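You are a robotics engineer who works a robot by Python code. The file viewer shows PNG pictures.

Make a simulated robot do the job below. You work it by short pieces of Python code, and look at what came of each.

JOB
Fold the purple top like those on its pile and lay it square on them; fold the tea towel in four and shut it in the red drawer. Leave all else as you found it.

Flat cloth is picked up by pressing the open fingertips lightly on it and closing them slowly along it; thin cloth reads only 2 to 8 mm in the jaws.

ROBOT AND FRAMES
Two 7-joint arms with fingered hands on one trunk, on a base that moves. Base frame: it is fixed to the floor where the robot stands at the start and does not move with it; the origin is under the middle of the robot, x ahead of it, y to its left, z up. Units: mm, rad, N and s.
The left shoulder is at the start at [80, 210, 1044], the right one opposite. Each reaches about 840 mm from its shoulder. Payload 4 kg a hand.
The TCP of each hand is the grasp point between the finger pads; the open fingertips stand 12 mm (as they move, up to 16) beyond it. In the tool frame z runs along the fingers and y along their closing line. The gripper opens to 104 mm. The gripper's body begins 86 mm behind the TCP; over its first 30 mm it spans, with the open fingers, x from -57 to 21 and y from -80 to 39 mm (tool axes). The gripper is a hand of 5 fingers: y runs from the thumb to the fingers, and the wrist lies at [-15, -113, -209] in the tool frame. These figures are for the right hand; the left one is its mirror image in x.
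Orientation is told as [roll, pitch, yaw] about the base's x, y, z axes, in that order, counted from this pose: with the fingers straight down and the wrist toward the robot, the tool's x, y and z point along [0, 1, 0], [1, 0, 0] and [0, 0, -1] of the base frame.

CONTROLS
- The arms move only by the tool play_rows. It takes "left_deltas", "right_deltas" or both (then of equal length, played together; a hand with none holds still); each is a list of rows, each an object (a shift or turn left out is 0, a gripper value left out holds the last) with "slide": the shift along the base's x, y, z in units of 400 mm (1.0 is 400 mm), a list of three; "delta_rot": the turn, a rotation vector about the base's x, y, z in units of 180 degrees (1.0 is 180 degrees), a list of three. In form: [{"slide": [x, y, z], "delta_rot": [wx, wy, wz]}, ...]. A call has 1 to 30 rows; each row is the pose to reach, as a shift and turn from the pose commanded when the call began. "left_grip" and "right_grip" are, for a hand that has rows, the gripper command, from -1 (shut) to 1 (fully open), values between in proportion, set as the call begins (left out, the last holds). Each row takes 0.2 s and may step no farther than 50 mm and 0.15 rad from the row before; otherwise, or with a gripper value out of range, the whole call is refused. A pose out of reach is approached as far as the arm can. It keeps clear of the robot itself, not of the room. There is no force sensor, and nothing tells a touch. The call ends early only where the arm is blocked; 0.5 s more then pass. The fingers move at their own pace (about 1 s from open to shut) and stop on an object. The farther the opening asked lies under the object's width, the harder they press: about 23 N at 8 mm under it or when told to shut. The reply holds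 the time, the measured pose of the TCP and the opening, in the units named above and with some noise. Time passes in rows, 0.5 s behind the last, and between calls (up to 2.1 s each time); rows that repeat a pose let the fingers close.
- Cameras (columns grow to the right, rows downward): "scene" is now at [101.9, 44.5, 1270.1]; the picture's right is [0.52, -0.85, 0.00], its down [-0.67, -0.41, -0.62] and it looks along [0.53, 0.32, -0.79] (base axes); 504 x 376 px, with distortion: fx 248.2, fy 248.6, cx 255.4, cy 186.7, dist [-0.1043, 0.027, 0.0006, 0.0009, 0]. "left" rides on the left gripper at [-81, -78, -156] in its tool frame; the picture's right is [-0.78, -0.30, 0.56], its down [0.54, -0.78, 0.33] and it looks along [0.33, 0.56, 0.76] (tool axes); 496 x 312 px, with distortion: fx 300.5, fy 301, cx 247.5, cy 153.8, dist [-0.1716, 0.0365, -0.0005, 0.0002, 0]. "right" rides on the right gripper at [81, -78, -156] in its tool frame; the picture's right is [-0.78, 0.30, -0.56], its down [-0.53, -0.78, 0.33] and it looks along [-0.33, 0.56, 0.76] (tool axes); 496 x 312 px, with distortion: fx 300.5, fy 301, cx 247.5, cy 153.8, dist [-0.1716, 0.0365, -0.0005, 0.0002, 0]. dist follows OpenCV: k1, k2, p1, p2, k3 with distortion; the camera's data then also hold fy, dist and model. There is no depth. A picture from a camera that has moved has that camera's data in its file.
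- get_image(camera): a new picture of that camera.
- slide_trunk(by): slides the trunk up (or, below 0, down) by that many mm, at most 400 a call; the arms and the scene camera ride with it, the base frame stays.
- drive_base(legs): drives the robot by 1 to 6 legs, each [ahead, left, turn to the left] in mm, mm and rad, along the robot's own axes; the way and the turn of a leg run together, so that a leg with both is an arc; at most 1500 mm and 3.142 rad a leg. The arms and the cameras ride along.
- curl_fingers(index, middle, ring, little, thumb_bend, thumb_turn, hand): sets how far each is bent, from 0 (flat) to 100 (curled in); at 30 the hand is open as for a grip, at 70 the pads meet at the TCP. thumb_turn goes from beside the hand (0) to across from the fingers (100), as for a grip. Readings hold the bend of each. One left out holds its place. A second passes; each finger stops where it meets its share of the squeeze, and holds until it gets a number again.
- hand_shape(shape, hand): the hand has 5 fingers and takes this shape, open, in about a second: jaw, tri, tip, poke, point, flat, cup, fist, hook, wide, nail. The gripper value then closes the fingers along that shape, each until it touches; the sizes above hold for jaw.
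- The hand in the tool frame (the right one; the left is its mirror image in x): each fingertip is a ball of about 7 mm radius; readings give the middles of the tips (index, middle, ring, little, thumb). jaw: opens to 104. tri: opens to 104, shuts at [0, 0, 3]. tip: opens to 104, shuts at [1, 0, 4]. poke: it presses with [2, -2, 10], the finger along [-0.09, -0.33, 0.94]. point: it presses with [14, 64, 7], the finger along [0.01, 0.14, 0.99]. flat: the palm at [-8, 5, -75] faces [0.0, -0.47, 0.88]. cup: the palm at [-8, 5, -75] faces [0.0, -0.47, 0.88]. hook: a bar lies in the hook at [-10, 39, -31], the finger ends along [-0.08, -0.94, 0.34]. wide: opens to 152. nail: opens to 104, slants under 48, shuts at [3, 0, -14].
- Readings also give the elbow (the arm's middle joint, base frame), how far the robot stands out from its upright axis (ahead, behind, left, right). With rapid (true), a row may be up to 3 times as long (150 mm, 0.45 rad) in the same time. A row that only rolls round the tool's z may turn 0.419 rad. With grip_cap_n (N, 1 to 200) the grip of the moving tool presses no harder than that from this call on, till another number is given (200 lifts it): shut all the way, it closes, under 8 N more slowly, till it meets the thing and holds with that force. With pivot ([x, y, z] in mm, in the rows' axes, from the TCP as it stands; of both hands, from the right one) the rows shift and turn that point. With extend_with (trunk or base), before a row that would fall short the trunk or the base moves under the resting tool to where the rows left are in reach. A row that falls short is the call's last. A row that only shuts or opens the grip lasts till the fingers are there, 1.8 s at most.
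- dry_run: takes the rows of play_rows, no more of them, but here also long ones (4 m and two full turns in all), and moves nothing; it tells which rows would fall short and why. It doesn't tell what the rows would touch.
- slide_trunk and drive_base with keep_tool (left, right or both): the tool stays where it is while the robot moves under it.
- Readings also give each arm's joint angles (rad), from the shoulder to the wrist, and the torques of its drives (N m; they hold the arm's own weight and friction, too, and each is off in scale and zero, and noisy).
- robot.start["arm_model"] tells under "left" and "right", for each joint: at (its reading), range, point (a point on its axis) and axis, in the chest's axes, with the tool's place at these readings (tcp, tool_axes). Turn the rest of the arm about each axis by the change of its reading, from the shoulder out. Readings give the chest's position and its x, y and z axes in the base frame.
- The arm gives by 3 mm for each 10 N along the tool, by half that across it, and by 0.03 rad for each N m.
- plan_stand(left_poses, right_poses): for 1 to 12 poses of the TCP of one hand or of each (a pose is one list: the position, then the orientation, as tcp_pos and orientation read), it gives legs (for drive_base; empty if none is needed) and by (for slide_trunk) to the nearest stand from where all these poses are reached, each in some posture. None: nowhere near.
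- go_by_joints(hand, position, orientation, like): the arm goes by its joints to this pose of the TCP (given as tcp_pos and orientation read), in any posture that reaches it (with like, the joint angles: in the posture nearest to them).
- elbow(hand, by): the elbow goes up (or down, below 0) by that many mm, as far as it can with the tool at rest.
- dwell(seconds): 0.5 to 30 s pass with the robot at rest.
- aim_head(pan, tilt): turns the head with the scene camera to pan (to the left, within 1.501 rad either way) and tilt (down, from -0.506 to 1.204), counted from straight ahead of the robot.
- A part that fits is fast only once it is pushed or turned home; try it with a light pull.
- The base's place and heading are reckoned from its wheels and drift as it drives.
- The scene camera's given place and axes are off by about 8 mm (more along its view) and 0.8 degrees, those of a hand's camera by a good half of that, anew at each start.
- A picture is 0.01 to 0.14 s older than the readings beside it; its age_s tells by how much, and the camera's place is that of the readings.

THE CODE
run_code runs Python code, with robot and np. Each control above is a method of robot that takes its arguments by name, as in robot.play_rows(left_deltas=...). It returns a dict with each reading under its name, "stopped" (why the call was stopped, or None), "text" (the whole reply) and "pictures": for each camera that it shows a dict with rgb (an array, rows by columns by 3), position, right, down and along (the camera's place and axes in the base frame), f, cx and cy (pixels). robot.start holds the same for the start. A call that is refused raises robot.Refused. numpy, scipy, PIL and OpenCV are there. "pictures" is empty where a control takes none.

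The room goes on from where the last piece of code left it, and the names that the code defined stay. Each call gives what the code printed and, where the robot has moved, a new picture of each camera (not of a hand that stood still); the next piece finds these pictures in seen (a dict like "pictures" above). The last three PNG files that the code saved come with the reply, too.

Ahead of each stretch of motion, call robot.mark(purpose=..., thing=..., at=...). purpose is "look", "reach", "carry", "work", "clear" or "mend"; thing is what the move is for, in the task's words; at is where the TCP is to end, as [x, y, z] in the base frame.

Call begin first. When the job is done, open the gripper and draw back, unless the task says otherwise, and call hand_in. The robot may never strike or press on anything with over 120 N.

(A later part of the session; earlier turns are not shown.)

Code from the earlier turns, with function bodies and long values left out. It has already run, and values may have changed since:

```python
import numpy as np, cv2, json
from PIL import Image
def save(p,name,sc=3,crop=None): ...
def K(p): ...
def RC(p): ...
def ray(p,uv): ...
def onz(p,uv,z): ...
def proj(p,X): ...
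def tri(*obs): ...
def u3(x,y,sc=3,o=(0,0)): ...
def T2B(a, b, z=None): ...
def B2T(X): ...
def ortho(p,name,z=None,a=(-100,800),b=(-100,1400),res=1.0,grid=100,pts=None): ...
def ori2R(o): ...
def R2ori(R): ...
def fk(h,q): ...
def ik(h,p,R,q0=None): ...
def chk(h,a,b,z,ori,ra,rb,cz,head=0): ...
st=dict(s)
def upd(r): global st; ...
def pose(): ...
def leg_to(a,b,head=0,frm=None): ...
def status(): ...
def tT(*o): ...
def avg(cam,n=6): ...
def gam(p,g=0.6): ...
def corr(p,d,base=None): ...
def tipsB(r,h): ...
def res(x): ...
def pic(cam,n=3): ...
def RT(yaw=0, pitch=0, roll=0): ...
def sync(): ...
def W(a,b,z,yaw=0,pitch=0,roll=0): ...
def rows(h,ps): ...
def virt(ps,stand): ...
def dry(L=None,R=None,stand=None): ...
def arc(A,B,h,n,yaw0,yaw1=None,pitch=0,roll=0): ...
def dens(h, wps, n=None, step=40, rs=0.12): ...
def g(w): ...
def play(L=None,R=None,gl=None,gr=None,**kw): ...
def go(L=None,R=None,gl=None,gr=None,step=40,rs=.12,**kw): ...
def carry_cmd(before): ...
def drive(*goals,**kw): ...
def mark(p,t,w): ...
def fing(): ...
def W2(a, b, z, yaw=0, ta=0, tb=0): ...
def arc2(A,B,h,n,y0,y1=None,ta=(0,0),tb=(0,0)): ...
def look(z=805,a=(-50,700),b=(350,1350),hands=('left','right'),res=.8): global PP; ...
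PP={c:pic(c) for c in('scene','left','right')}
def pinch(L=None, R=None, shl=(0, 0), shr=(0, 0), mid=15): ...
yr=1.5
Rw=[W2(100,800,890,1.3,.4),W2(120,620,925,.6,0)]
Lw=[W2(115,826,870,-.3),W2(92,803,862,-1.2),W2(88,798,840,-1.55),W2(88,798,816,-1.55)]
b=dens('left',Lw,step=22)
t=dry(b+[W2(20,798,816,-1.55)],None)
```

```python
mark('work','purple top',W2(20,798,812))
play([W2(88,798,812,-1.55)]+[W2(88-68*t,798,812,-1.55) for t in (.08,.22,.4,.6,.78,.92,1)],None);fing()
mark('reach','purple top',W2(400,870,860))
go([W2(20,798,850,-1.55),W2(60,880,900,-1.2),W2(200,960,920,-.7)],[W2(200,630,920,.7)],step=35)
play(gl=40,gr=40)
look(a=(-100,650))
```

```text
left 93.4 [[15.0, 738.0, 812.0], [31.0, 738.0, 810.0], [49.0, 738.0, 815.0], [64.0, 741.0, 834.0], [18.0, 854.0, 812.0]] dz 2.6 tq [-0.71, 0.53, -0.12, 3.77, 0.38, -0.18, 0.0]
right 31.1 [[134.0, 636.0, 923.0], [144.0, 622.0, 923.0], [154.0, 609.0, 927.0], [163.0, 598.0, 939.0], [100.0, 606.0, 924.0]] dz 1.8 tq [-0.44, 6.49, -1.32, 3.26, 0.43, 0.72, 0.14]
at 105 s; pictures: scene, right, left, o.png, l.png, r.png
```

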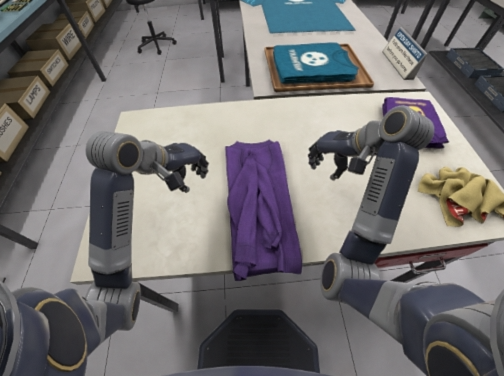

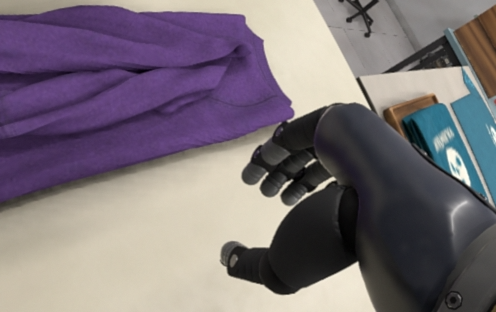

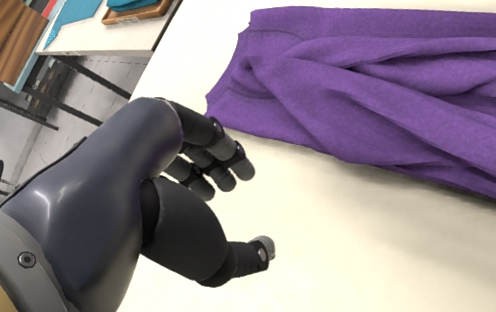

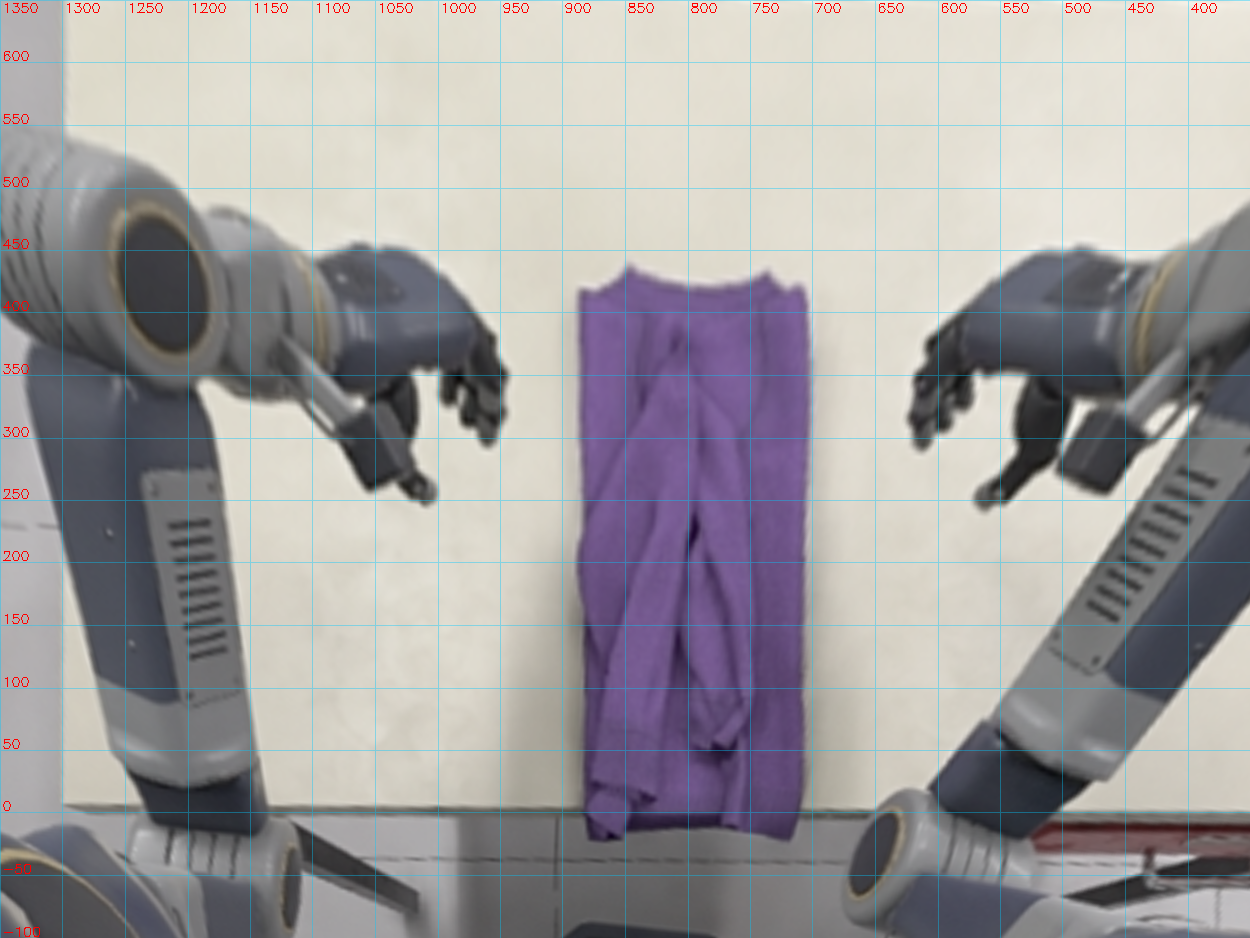

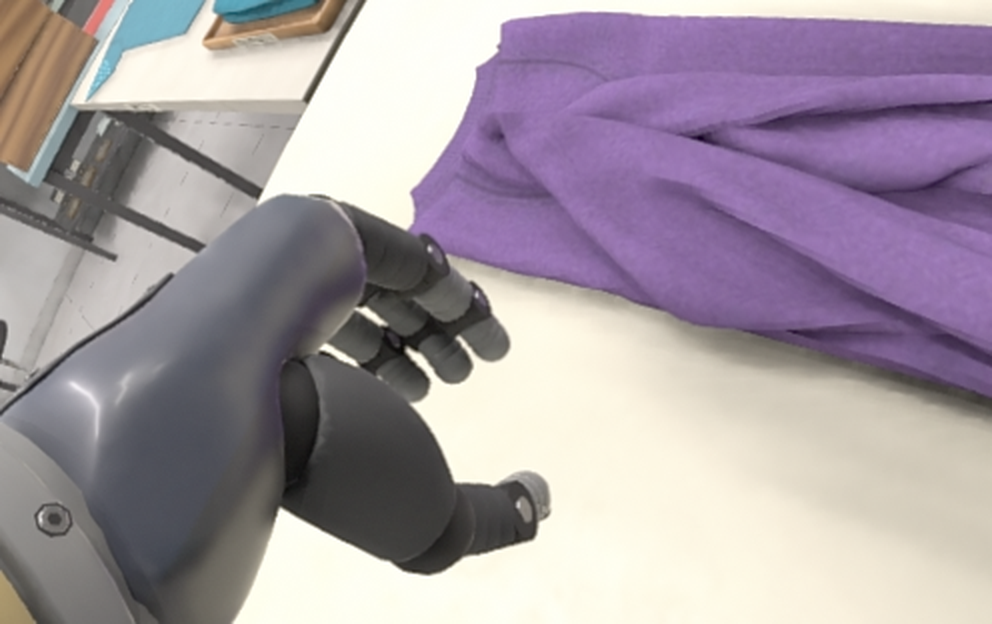

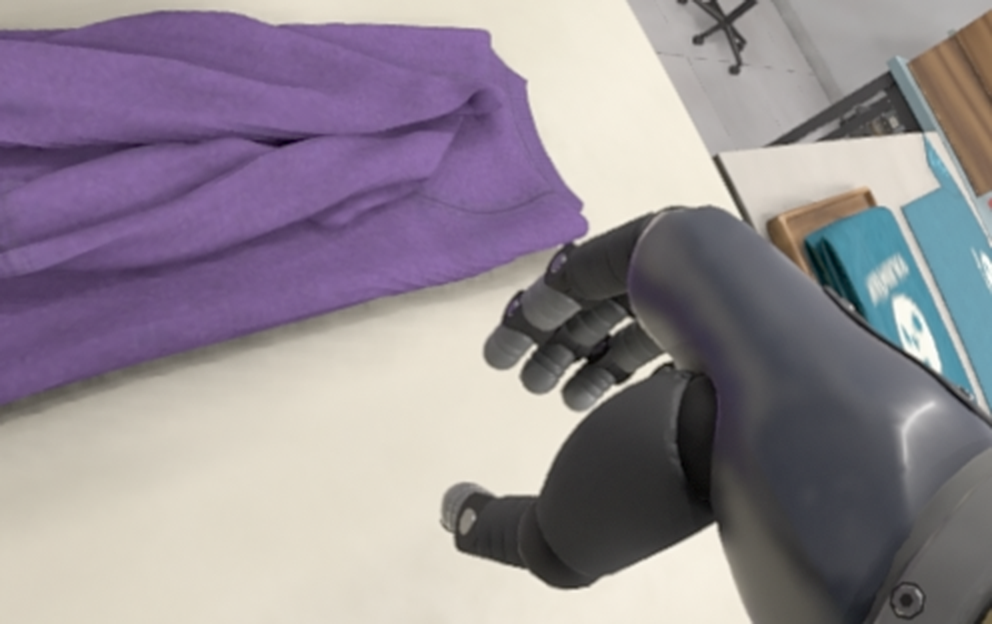

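```python
GL=dict(yaw=-.4,ta=-.12);GR=dict(yaw=.4,ta=.12)
Lw=[W2(370,885,885,**GL),W2(412,866,840,**GL),W2(412,865,811,**GL)]
Rw=[W2(370,705,885,**GR),W2(412,727,840,**GR),W2(412,728,811,**GR)]
b=dens('left',Lw,12,25);a=dens('right',Rw,12,25)
t=dry(b,a);print(t[:300]);assert t.startswith('every')
mark('reach','purple top',Rw[-1])
play(b,a,grip_cap_n=15);fing()
pinch(True,True,(-14,4),(-14,-4),mid=22);fing();look(a=(-100,650))
```

```text
every row is in reach
left fingertips at the last pose, as now bent (base frame): [[726.0, 1009.0, 810.0], [728.0, 1026.0, 808.0], [731.0, 1043.0, 810.0], [734.0, 1058.0, 821.0], [672.0, 1021.0, 808.0]]
right fingertips at the last pose, as now bent (base frame): [[755.0, 907.0, 809.0], [766.0, 894.
left 40.1 [[435.0, 847.0, 814.0], [442.0, 863.0, 813.0], [449.0, 879.0, 815.0], [456.0, 891.0, 826.0], [388.0, 874.0, 812.0]] dz 5.6 tq [-0.76, 11.24, 1.45, 3.67, 0.12, 0.39, -0.21]
right 40.4 [[435.0, 742.0, 817.0], [441.0, 727.0, 814.0], [448.0, 711.0, 816.0], [456.0, 697.0, 826.0], [387.0, 715.0, 814.0]] dz 7.2 tq [0.25, 10.01, -1.7, 2.13, -0.24, 0.36, 0.04]
left 2.7 [[402.0, 859.0, 812.0], [411.0, 875.0, 811.0], [415.0, 891.0, 812.0], [423.0, 905.0, 824.0], [388.0, 873.0, 812.0]] dz 5.0 tq [-0.31, 10.49, 1.45, 3.91, 0.03, 0.38, -0.13]
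right 6.0 [[407.0, 733.0, 815.0], [412.0, 716.0, 813.0], [418.0, 699.0, 814.0], [425.0, 685.0, 826.0], [387.0, 717.0, 814.0]] dz 6.9 tq [-0.51, 9.68, -1.65, 2.44, -0.08, 0.14, 0.04]
at 110 s; pictures: scene, right, left, o.png, l.png, r.png
```

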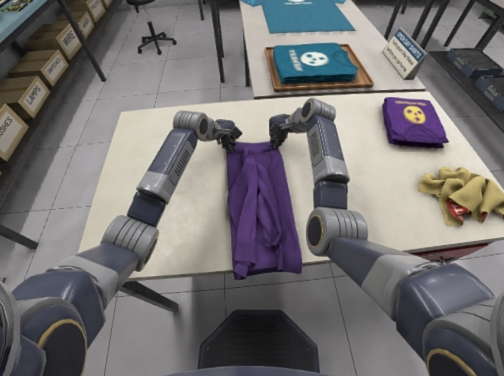

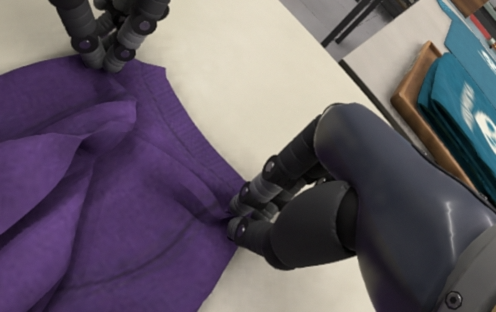

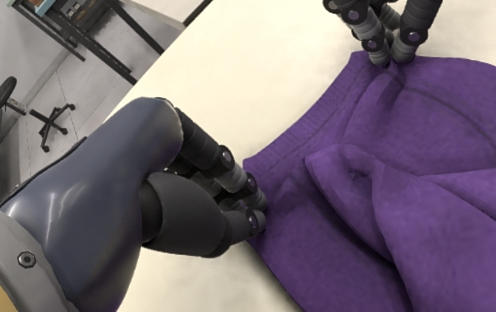

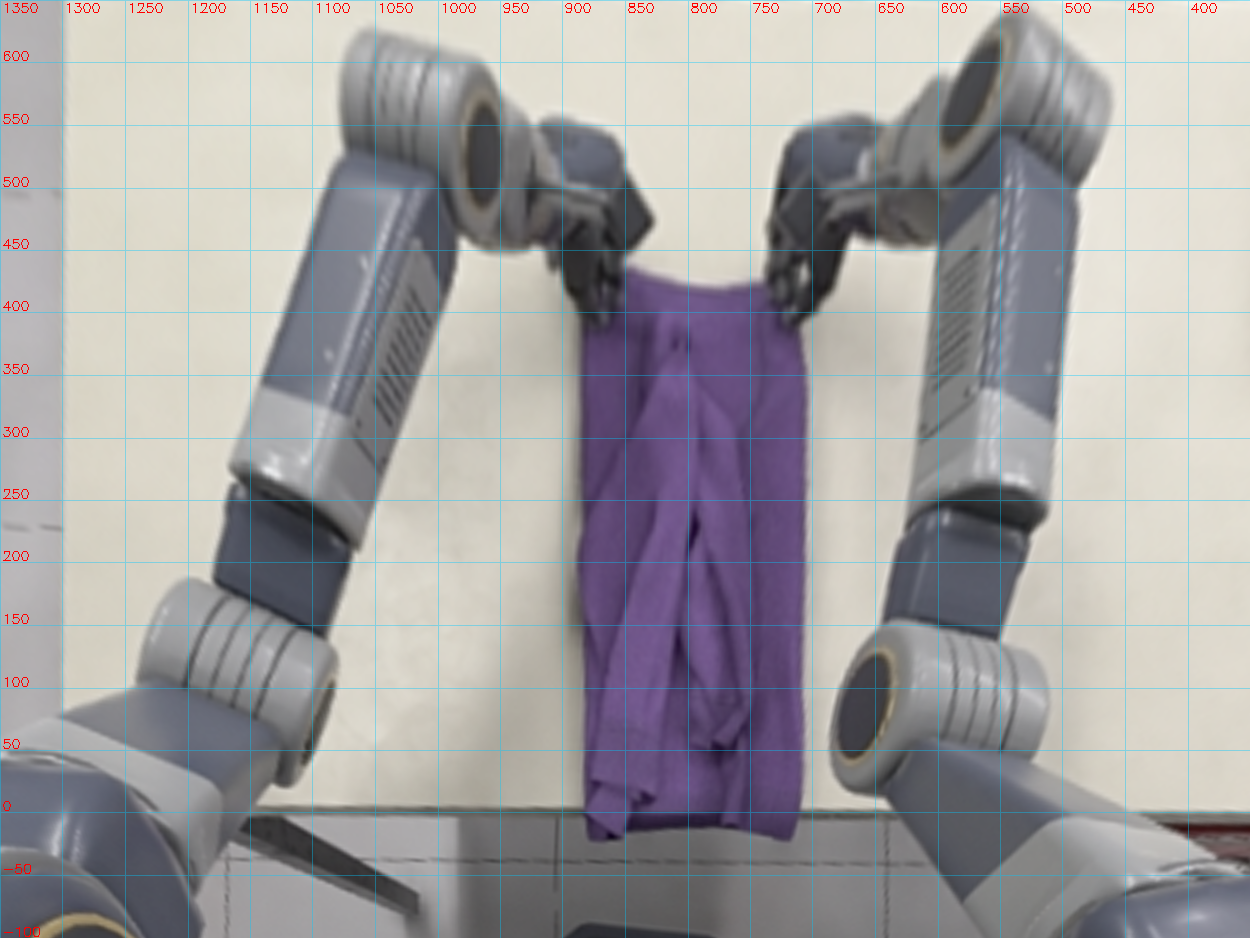

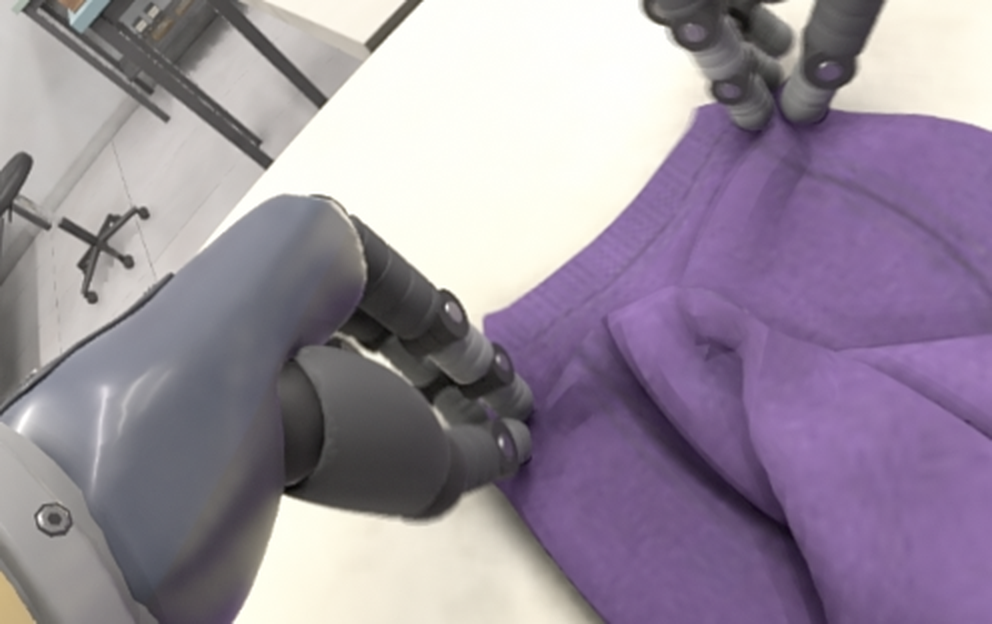

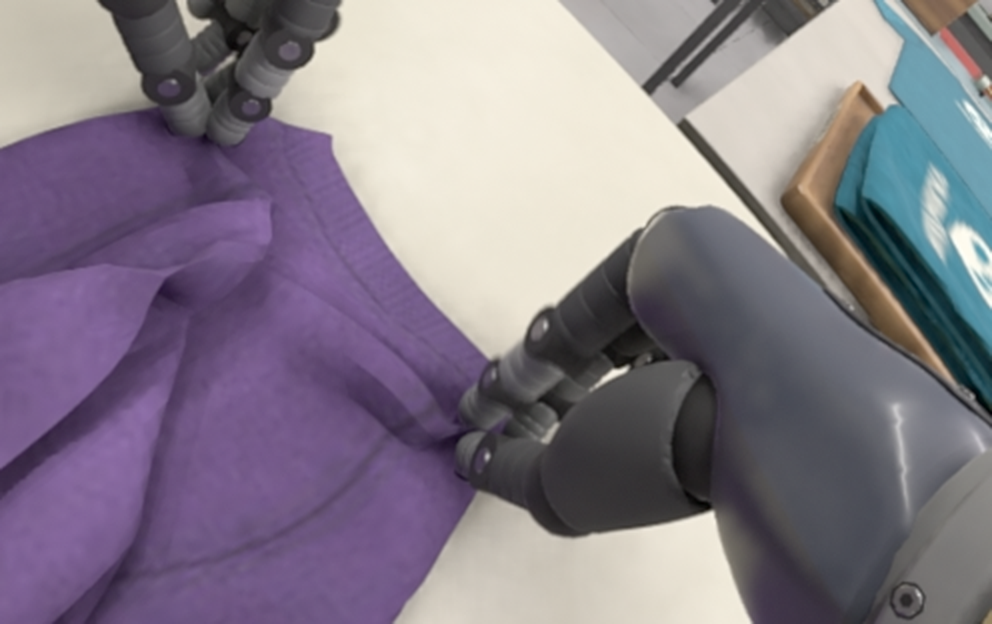

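```python
PP={c:pic(c) for c in('left','right')}
r=robot.get_image(camera='left');upd(r);fing()
def zoom(p,box,sc): 
    im=(gam(p,.6)['rgb']).astype(np.uint8)[box[1]:box[3],box[0]:box[2]]
    return cv2.resize(im,None,fx=sc,fy=sc,interpolation=cv2.INTER_CUBIC)
Image.fromarray(np.vstack([np.hstack([zoom(PP['left'],(200,150,320,260),5),zoom(PP['right'],(180,150,300,260),5)]),np.hstack([zoom(PP['right'],(60,0,180,110),5),zoom(PP['left'],(330,0,450,110),5)])])).save('a.png')
```

```text
left 2.7 [[402.0, 859.0, 812.0], [411.0, 875.0, 811.0], [415.0, 891.0, 812.0], [423.0, 905.0, 824.0], [388.0, 873.0, 812.0]] dz 5.0 tq [-0.31, 10.49, 1.45, 3.91, 0.03, 0.38, -0.13]
right 6.0 [[407.0, 733.0, 815.0], [412.0, 716.0, 813.0], [418.0, 699.0, 814.0], [425.0, 685.0, 826.0], [387.0, 717.0, 814.0]] dz 6.9 tq [-0.51, 9.68, -1.65, 2.44, -0.08, 0.14, 0.04]
at 111 s; pictures: a.png
```

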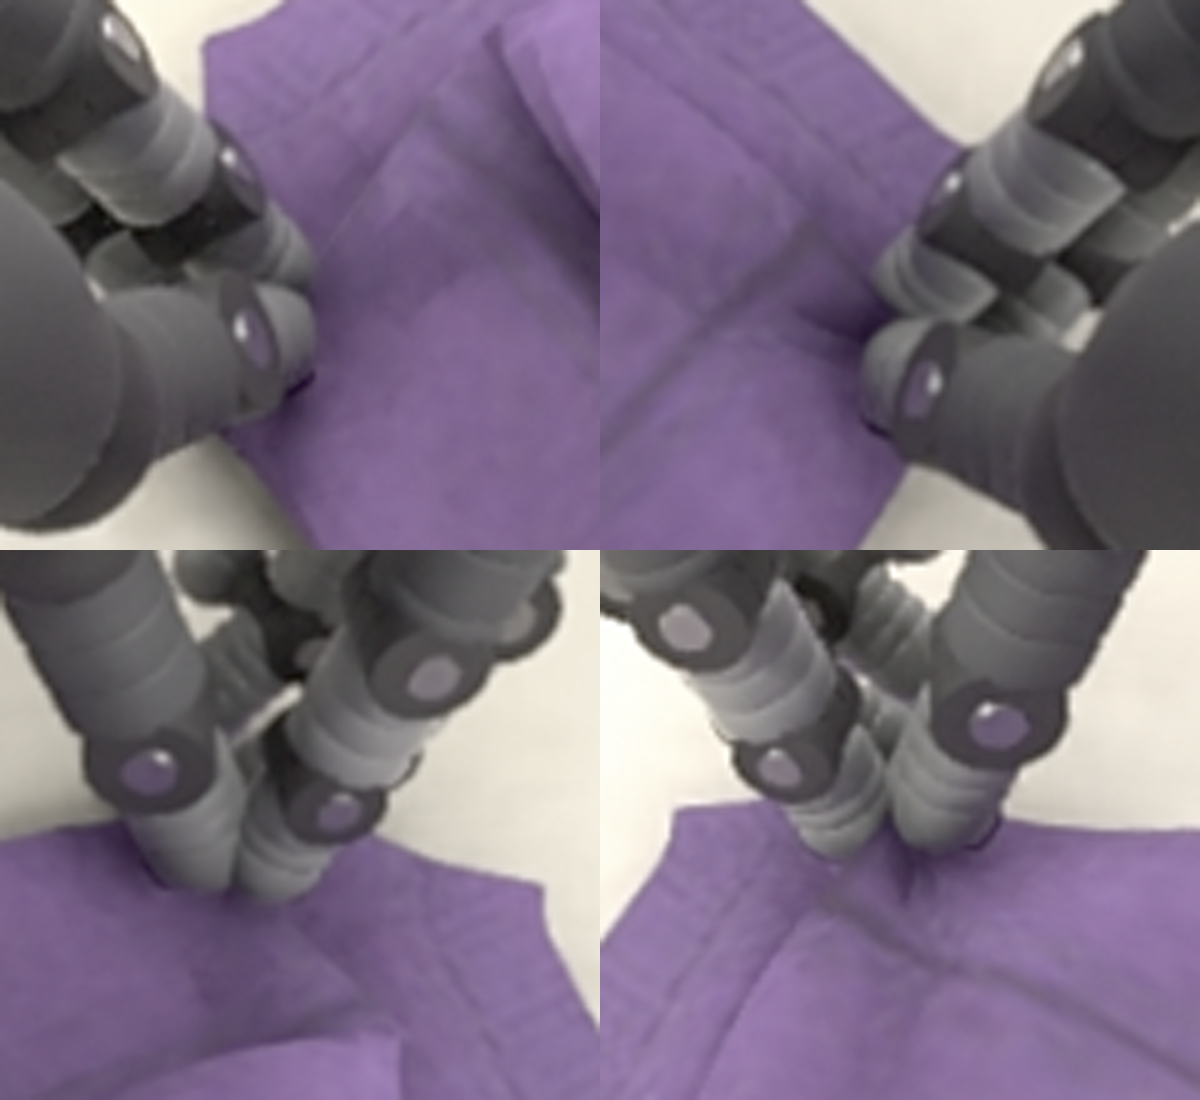

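```python
pl=dict(yaw=-.5,pitch=.17);pr=dict(yaw=.5,pitch=.17)
Lw=[W(408,864,835,**pl),W(415,860,830,**pl),W(415,860,807,**pl)]
Rw=[W(406,729,835,**pr),W(413,732,830,**pr),W(413,732,807,**pr)]
print(dry(Lw,Rw)[:500])
```

```text
every row is in reach
left fingertips at the last pose, as now bent (base frame): [[705.0, 1011.0, 804.0], [710.0, 1024.0, 803.0], [709.0, 1042.0, 807.0], [717.0, 1055.0, 820.0], [698.0, 1017.0, 806.0]]
right fingertips at the last pose, as now bent (base frame): [[739.0, 892.0, 803.0], [747.0, 883.0, 803.0], [758.0, 870.0, 807.0], [772.0, 862.0, 819.0], [733.0, 883.0, 806.0]]
at 111 s; pictures: scene
```

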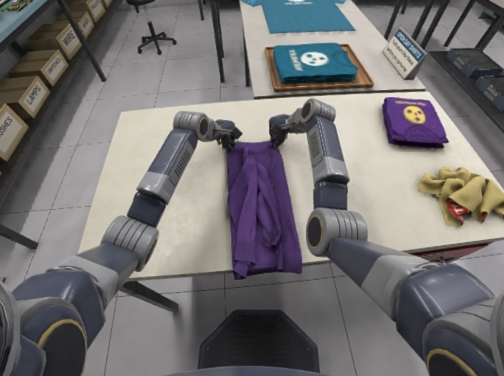

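```python
mark('mend','purple top',Rw[-1])
go([W2(398,869,830,**GL)],[W2(398,724,830,**GR)],step=15)
go([W(415,860,835,**pl)],[W(413,732,835,**pr)],gl=42,gr=42,step=8,grip_cap_n=200)
fing()
PP={c:pic(c) for c in('left','right')}
ortho(gam(PP['left'],.6),'o.png',z=806,a=(300,500),b=(650,950),grid=20,res=.25)
ortho(gam(PP['right'],.6),'o2.png',z=806,a=(300,500),b=(650,950),grid=20,res=.25);
```

```text
left 42.2 [[436.0, 841.0, 827.0], [445.0, 856.0, 828.0], [453.0, 869.0, 831.0], [465.0, 881.0, 843.0], [392.0, 872.0, 838.0]] dz 1.1 tq [0.44, 16.11, 1.95, 6.08, 0.02, 0.69, -0.06]
right 42.1 [[433.0, 748.0, 826.0], [442.0, 733.0, 825.0], [449.0, 718.0, 829.0], [461.0, 707.0, 841.0], [387.0, 715.0, 837.0]] dz -0.7 tq [-0.1, 15.83, -0.72, 4.82, 0.17, 0.61, 0.08]
at 113 s; pictures: scene, right, left, o.png, o2.png
```

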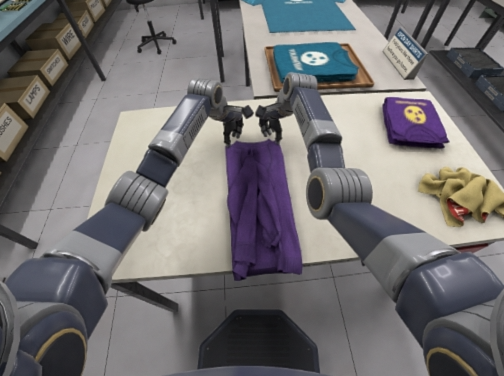

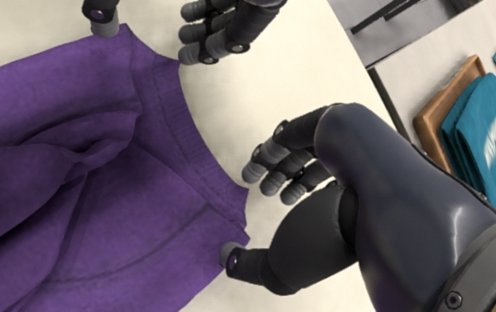

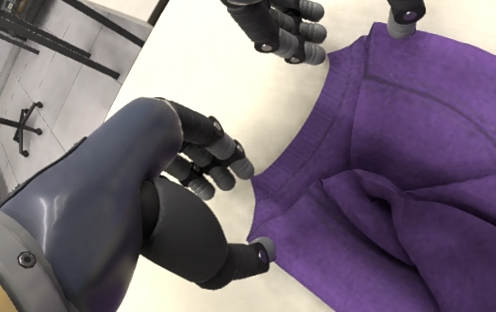

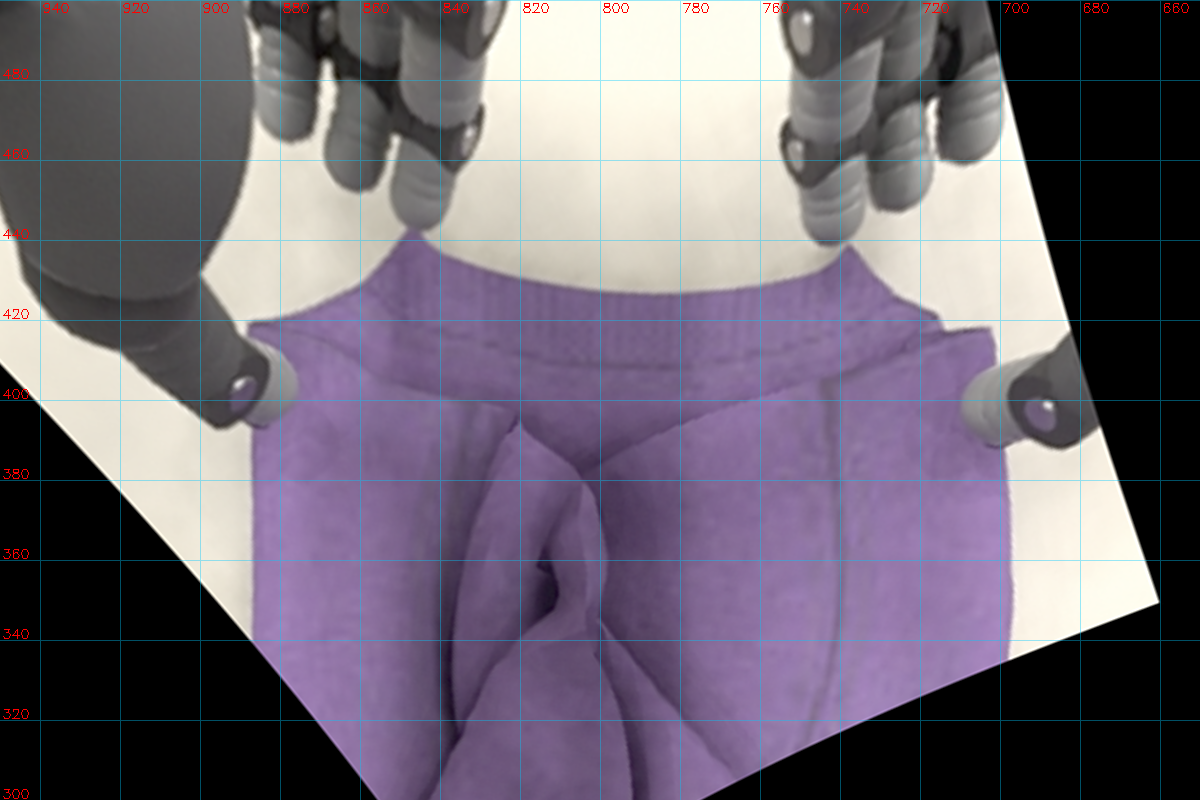

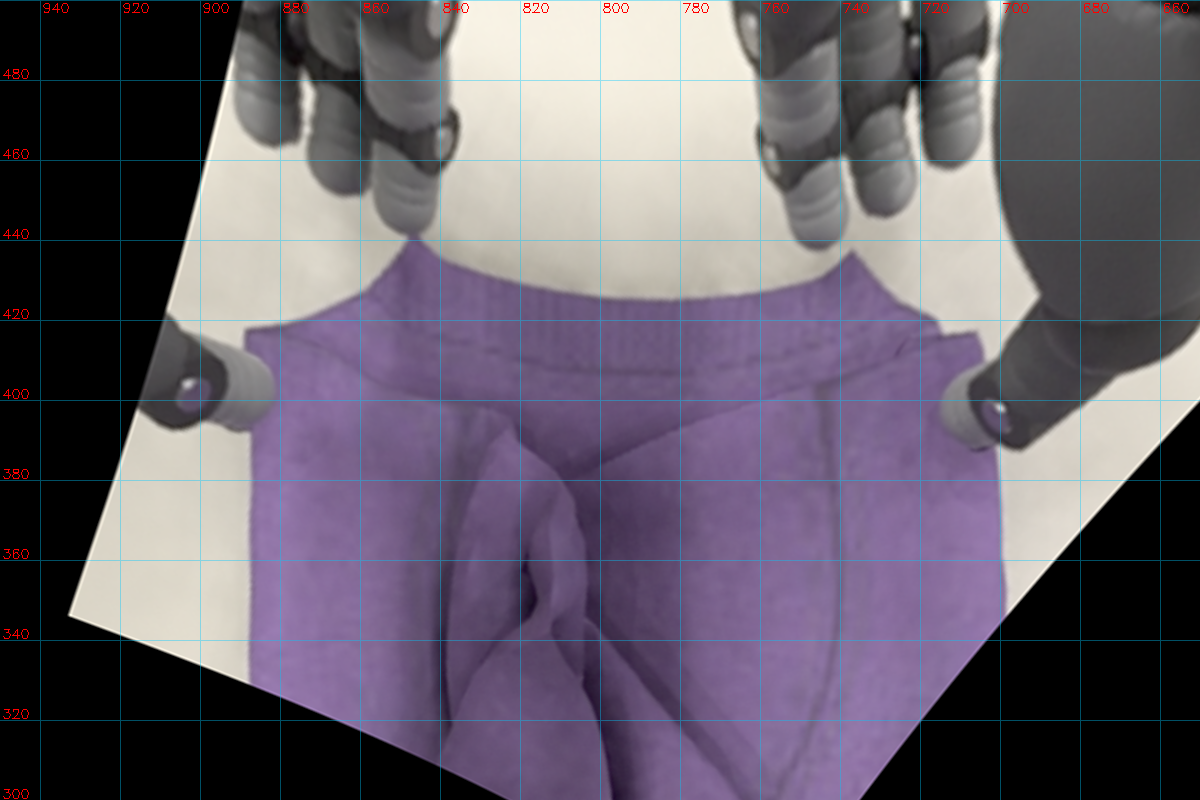

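```python
go([W(421,860,820,**pl),W(421,860,807,**pl)],[W(418,733,820,**pr),W(418,733,807,**pr)],step=12);fing()
play([W(418,861,806,**pl)],[W(415,732,806,**pr)],gl=27,gr=27);fing()
play([W(415,862,805,**pl)],[W(412,731,805,**pr)],gl=14,gr=14);fing()
play([W(413,863,805,**pl)]*3,[W(410,730,805,**pr)]*3,gl=0,gr=0);fing()
def tips():
    global PP
    PP={c:pic(c,1) for c in('left','right')}
    Image.fromarray(np.hstack([zoom(PP['left'],(150,100,400,312),3),zoom(PP['right'],(96,100,346,312),3)])).save('a.png')
tips()
```

```text
OFF left 9.4
time: 114.0
left_tcp_pos: [711.7, 1017.4, 816.1]
left_orientation: [0.004, 0.154, -0.209]
left_width: 42.3
left_shape: jaw
left_bend: [57.0, 55.0, 54.0, 54.0, 53.0, 100.0]
left_fingertips: [[-5.6, 24.5, 2.6], [11.3, 26.3, 3.6], [27.0, 28.0, 0.9], [42.3, 31.1, -11.9], [0.1, -27.6, 2.6]]
left_joint angles: [-0.021, 1.077, -0.557, 0.51, 0.545, -1.03, -0.138]
left_joint torques: [-0.42, 9.02, 0.76, 2.14, 0.02, -0.49, -0.24]
left_elbow: [336.9, 1086.3, 1037.0]
right_tcp_pos: [744.5, 893.8, 814.8]
right_orientation: [0.002, 0.153, 0.788]
right_width: 41.7
right_shape: jaw
right_bend: [56.0, 55.0, 54
left 42.3 [[442.0, 844.0, 810.0], [451.0, 858.0, 809.0], [460.0, 871.0, 811.0], [472.0, 882.0, 823.0], [399.0, 874.0, 818.0]] dz 9.1 tq [-0.42, 9.02, 0.76, 2.14, 0.02, -0.49, -0.24]
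right 41.7 [[438.0, 750.0, 808.0], [448.0, 735.0, 807.0], [456.0, 721.0, 810.0], [468.0, 710.0, 822.0], [394.0, 718.0, 816.0]] dz 7.8 tq [0.98, 9.92, -1.18, 1.55, -0.57, 0.01, -0.04]
OFF left 10.9
OFF right 10.4
time: 114.7
left_tcp_pos: [712.2, 1015.9, 815.2]
left_orientation: [0.006, 0.147, -0.21]
left_width: 30.9
left_shape: jaw
left_bend: [60.0, 60.0, 59.0, 59.0, 57.0, 100.0]
left_fingertips: [[-5.8, 21.3, 4.2], [11.1, 20.6, 3.8], [26.4, 21.2, -0.1], [41.9, 23.8, -12.2], [0.6, -23.6, 3.0]]
left_joint angles: [-0.014, 1.065, -0.559, 0.536, 0.539, -1.035, -0.129]
left_joint torques: [-0.33, 8.28, 0.36, 1.41, -0.06, -1.22, -0.28]
left_elbow: [336.4, 1083.4, 1034.0]
right_tcp_pos: [745.0, 893.5, 815.2]
right_orientation: [0.004, 0.15, 0.787]
right_width: 32.7
right_shape: jaw
right_bend: [59.0, 59.0, 
left 30.9 [[439.0, 844.0, 808.0], [446.0, 859.0, 808.0], [455.0, 872.0, 812.0], [466.0, 883.0, 824.0], [403.0, 871.0, 816.0]] dz 9.2 tq [-0.33, 8.28, 0.36, 1.41, -0.06, -1.22, -0.28]
right 32.7 [[437.0, 748.0, 809.0], [443.0, 732.0, 808.0], [450.0, 717.0, 812.0], [461.0, 706.0, 824.0], [398.0, 721.0, 816.0]] dz 9.2 tq [0.12, 9.32, -1.43, 1.17, -0.77, -0.46, 0.05]
left 14.8 [[423.0, 851.0, 809.0], [430.0, 866.0, 809.0], [441.0, 878.0, 810.0], [452.0, 890.0, 822.0], [419.0, 857.0, 814.0]] dz 6.1 tq [-0.16, 11.72, 0.99, 3.38, -0.09, -0.1, -0.24]
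right 16.0 [[424.0, 740.0, 808.0], [432.0, 727.0, 807.0], [438.0, 711.0, 809.0], [450.0, 700.0, 821.0], [411.0, 730.0, 814.0]] dz 6.9 tq [0.22, 9.91, -0.84, 1.28, -0.57, -0.34, -0.04]
OFF left 8.3
OFF right 9.0
time: 116.6
left_tcp_pos: [703.6, 1017.5, 812.9]
left_orientation: [0.006, 0.158, -0.207]
left_width: 3.1
left_shape: jaw
left_bend: [71.0, 71.0, 71.0, 71.0, 71.0, 100.0]
left_fingertips: [[-8.8, 5.9, 3.1], [11.1, 3.7, 2.0], [26.8, 2.9, 0.0], [43.3, 5.0, -12.0], [0.5, 2.3, -3.7]]
left_joint angles: [0.002, 1.038, -0.564, 0.581, 0.529, -1.061, -0.117]
left_joint torques: [-0.71, 10.94, 0.83, 2.93, 0.12, -0.48, -0.15]
left_elbow: [329.2, 1087.1, 1026.5]
right_tcp_pos: [739.5, 890.0, 813.3]
right_orientation: [0.004, 0.156, 0.789]
right_width: 8.0
right_shape: jaw
right_bend: [67.0, 67.0, 70.0, 7
left 3.1 [[416.0, 852.0, 809.0], [424.0, 871.0, 810.0], [431.0, 885.0, 813.0], [442.0, 897.0, 824.0], [418.0, 862.0, 816.0]] dz 7.9 tq [-0.71, 10.94, 0.83, 2.93, 0.12, -0.48, -0.15]
right 8.0 [[421.0, 740.0, 808.0], [427.0, 725.0, 808.0], [432.0, 710.0, 812.0], [442.0, 697.0, 824.0], [409.0, 730.0, 814.0]] dz 8.3 tq [0.47, 9.33, -1.37, 1.4, -0.58, -0.28, -0.04]
at 117 s; pictures: scene, right, left, a.png
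```

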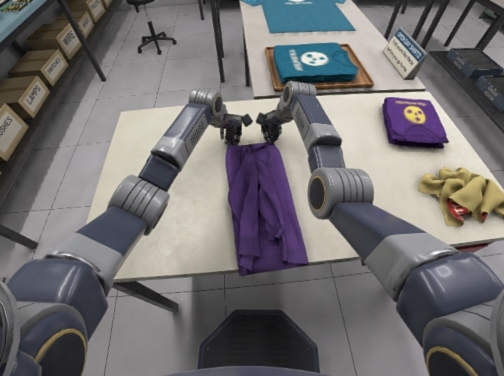

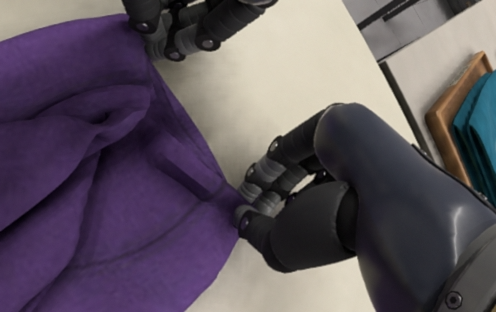

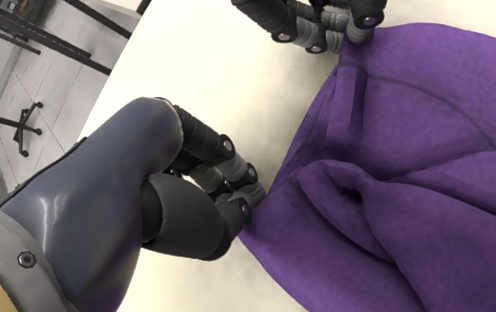

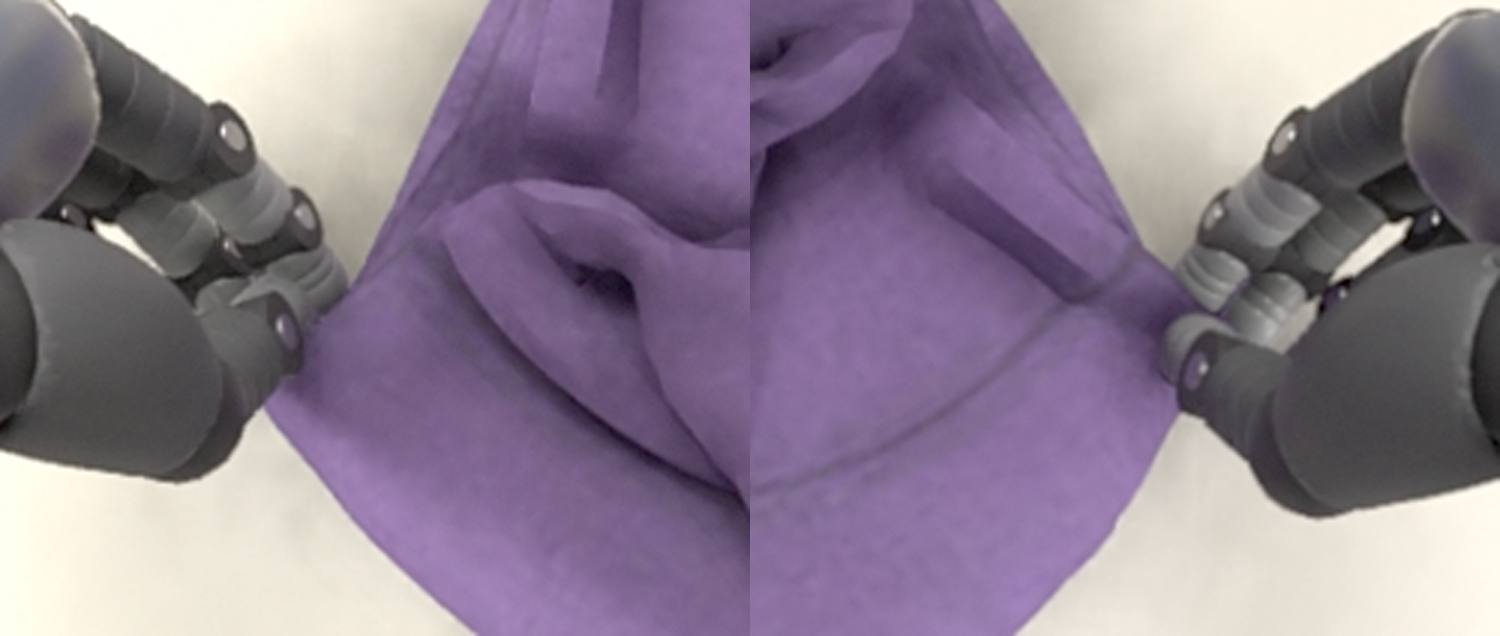

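```python
mark('work','purple top',W(405,730,850))
go([W(408,863,850,yaw=-.5,pitch=.05)],[W(405,730,850,yaw=.5,pitch=.05)],step=12);fing()
look(a=(-100,650));tips()
```

```text
left 0.1 [[406.0, 853.0, 848.0], [417.0, 870.0, 848.0], [422.0, 886.0, 851.0], [432.0, 899.0, 864.0], [415.0, 859.0, 853.0]] dz 1.7 tq [-0.45, 15.9, 2.73, 5.66, 0.19, 0.78, -0.15]
right 5.4 [[412.0, 742.0, 846.0], [419.0, 724.0, 845.0], [421.0, 707.0, 849.0], [431.0, 696.0, 862.0], [400.0, 730.0, 849.0]] dz -0.1 tq [0.11, 15.72, -1.72, 5.14, 0.23, 0.76, 0.16]
at 120 s; pictures: scene, right, left, l.png, r.png, a.png
```

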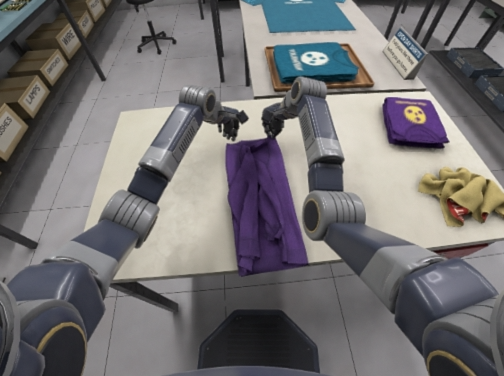

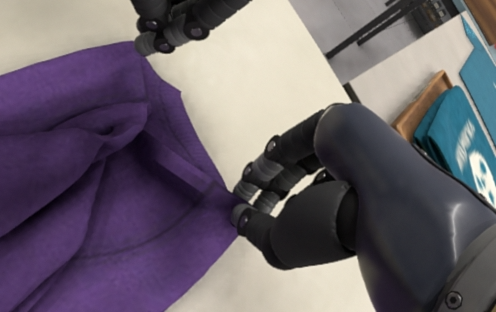

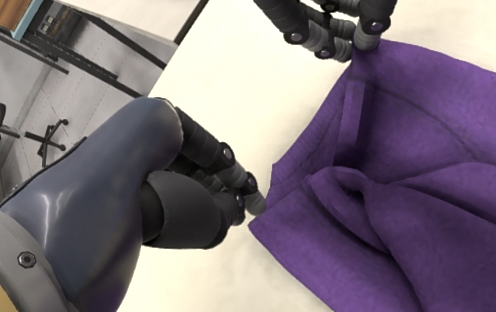

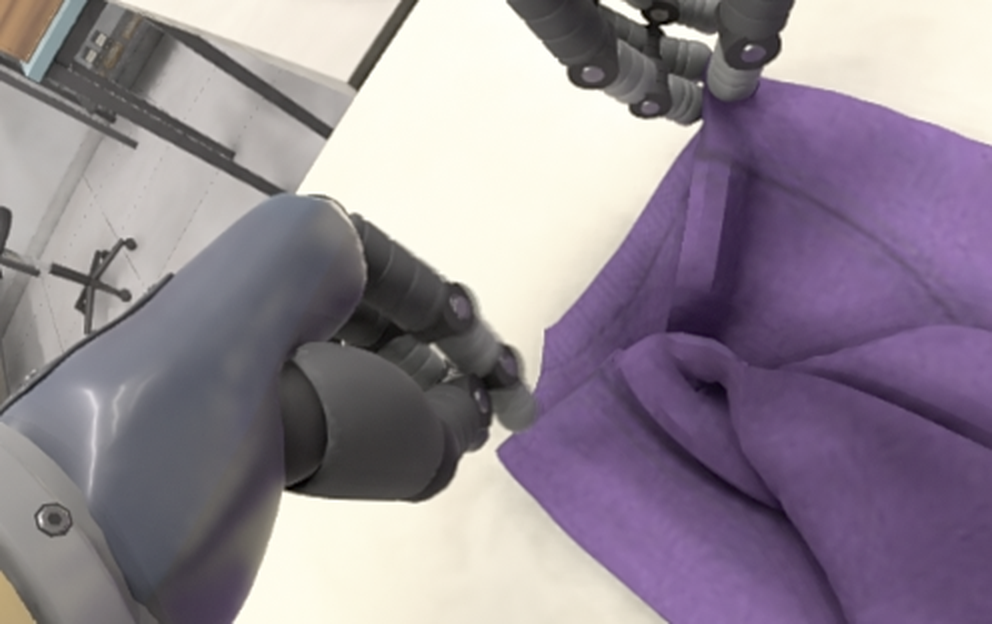

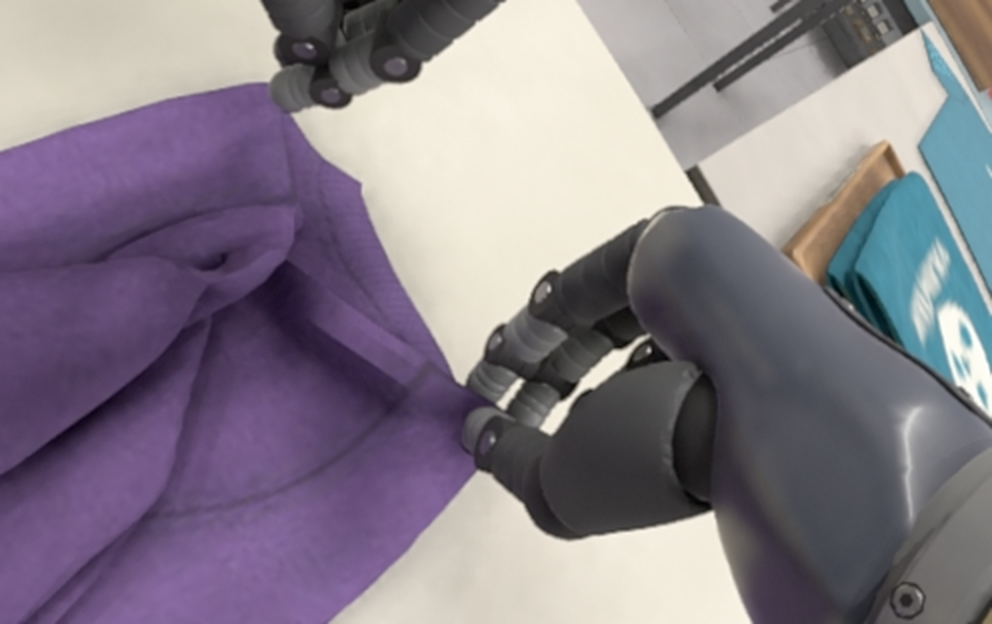

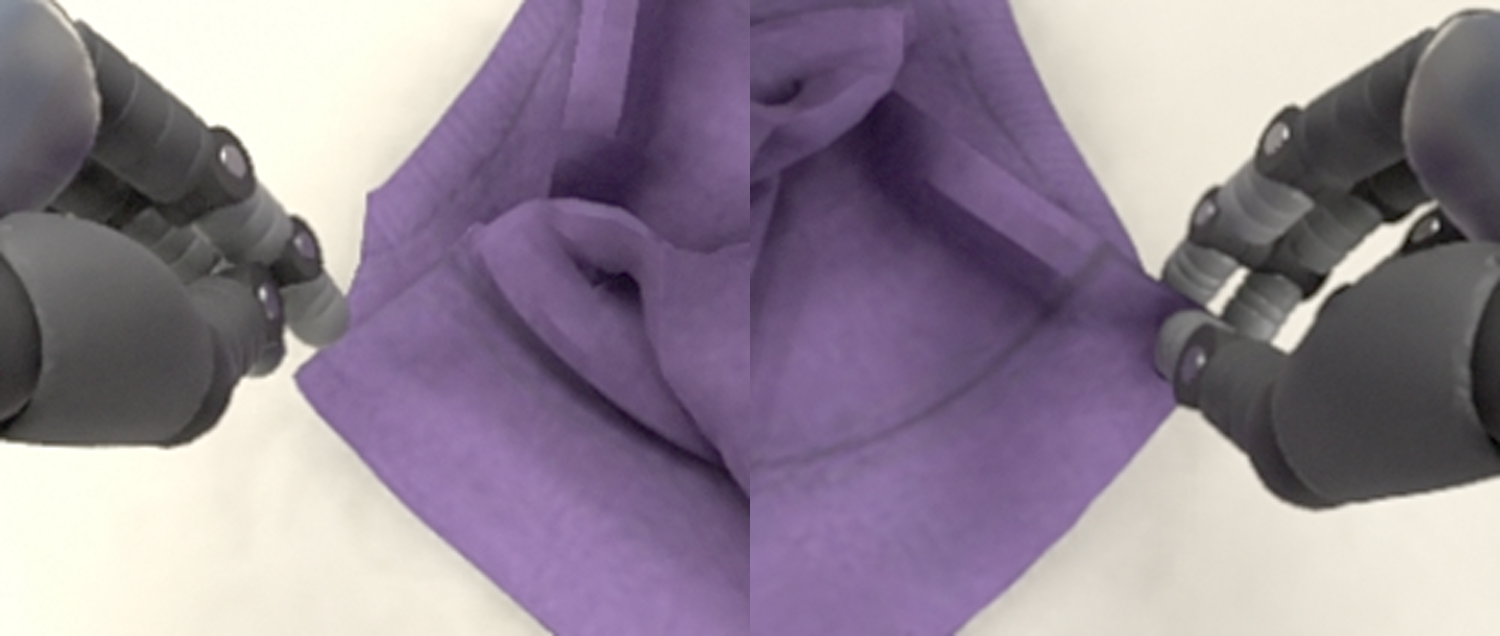

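```python
PP={c:pic(c,2) for c in('scene','left','right')}
def u2(x,y): return u3(x,y,2)
print('neck tip',tT((PP['left'],u2(546,329)),(PP['right'],u2(361,184))))
print('seam/flap',tT((PP['left'],u2(614,356)),(PP['right'],u2(292,199))))
print('right seam',tT((PP['left'],u2(698,156)),(PP['right'],u2(430,366))))
for z in(806,815,825): print(z,B2T(onz(PP['left'],u2(497,452),z)).round())
ortho(gam(PP['left'],.6),'o.png',z=810,a=(300,500),b=(650,950),grid=20,res=.25)
ortho(gam(PP['scene'],.7),'o2.png',z=806,a=(-100,550),b=(550,1050),grid=50,res=.6);
```

```text
neck tip (array([440.5, 831.1, 803.2]), array([1.2, 1.2]))
seam/flap (array([393.9, 825.5, 833.7]), array([0.8, 0.8]))
right seam (array([403.5, 754.8, 837.9]), array([1.3, 1.3]))
806 [429. 883. 806.]
815 [423. 880. 815.]
825 [417. 877. 825.]
at 123 s; pictures: o.png, o2.png
```

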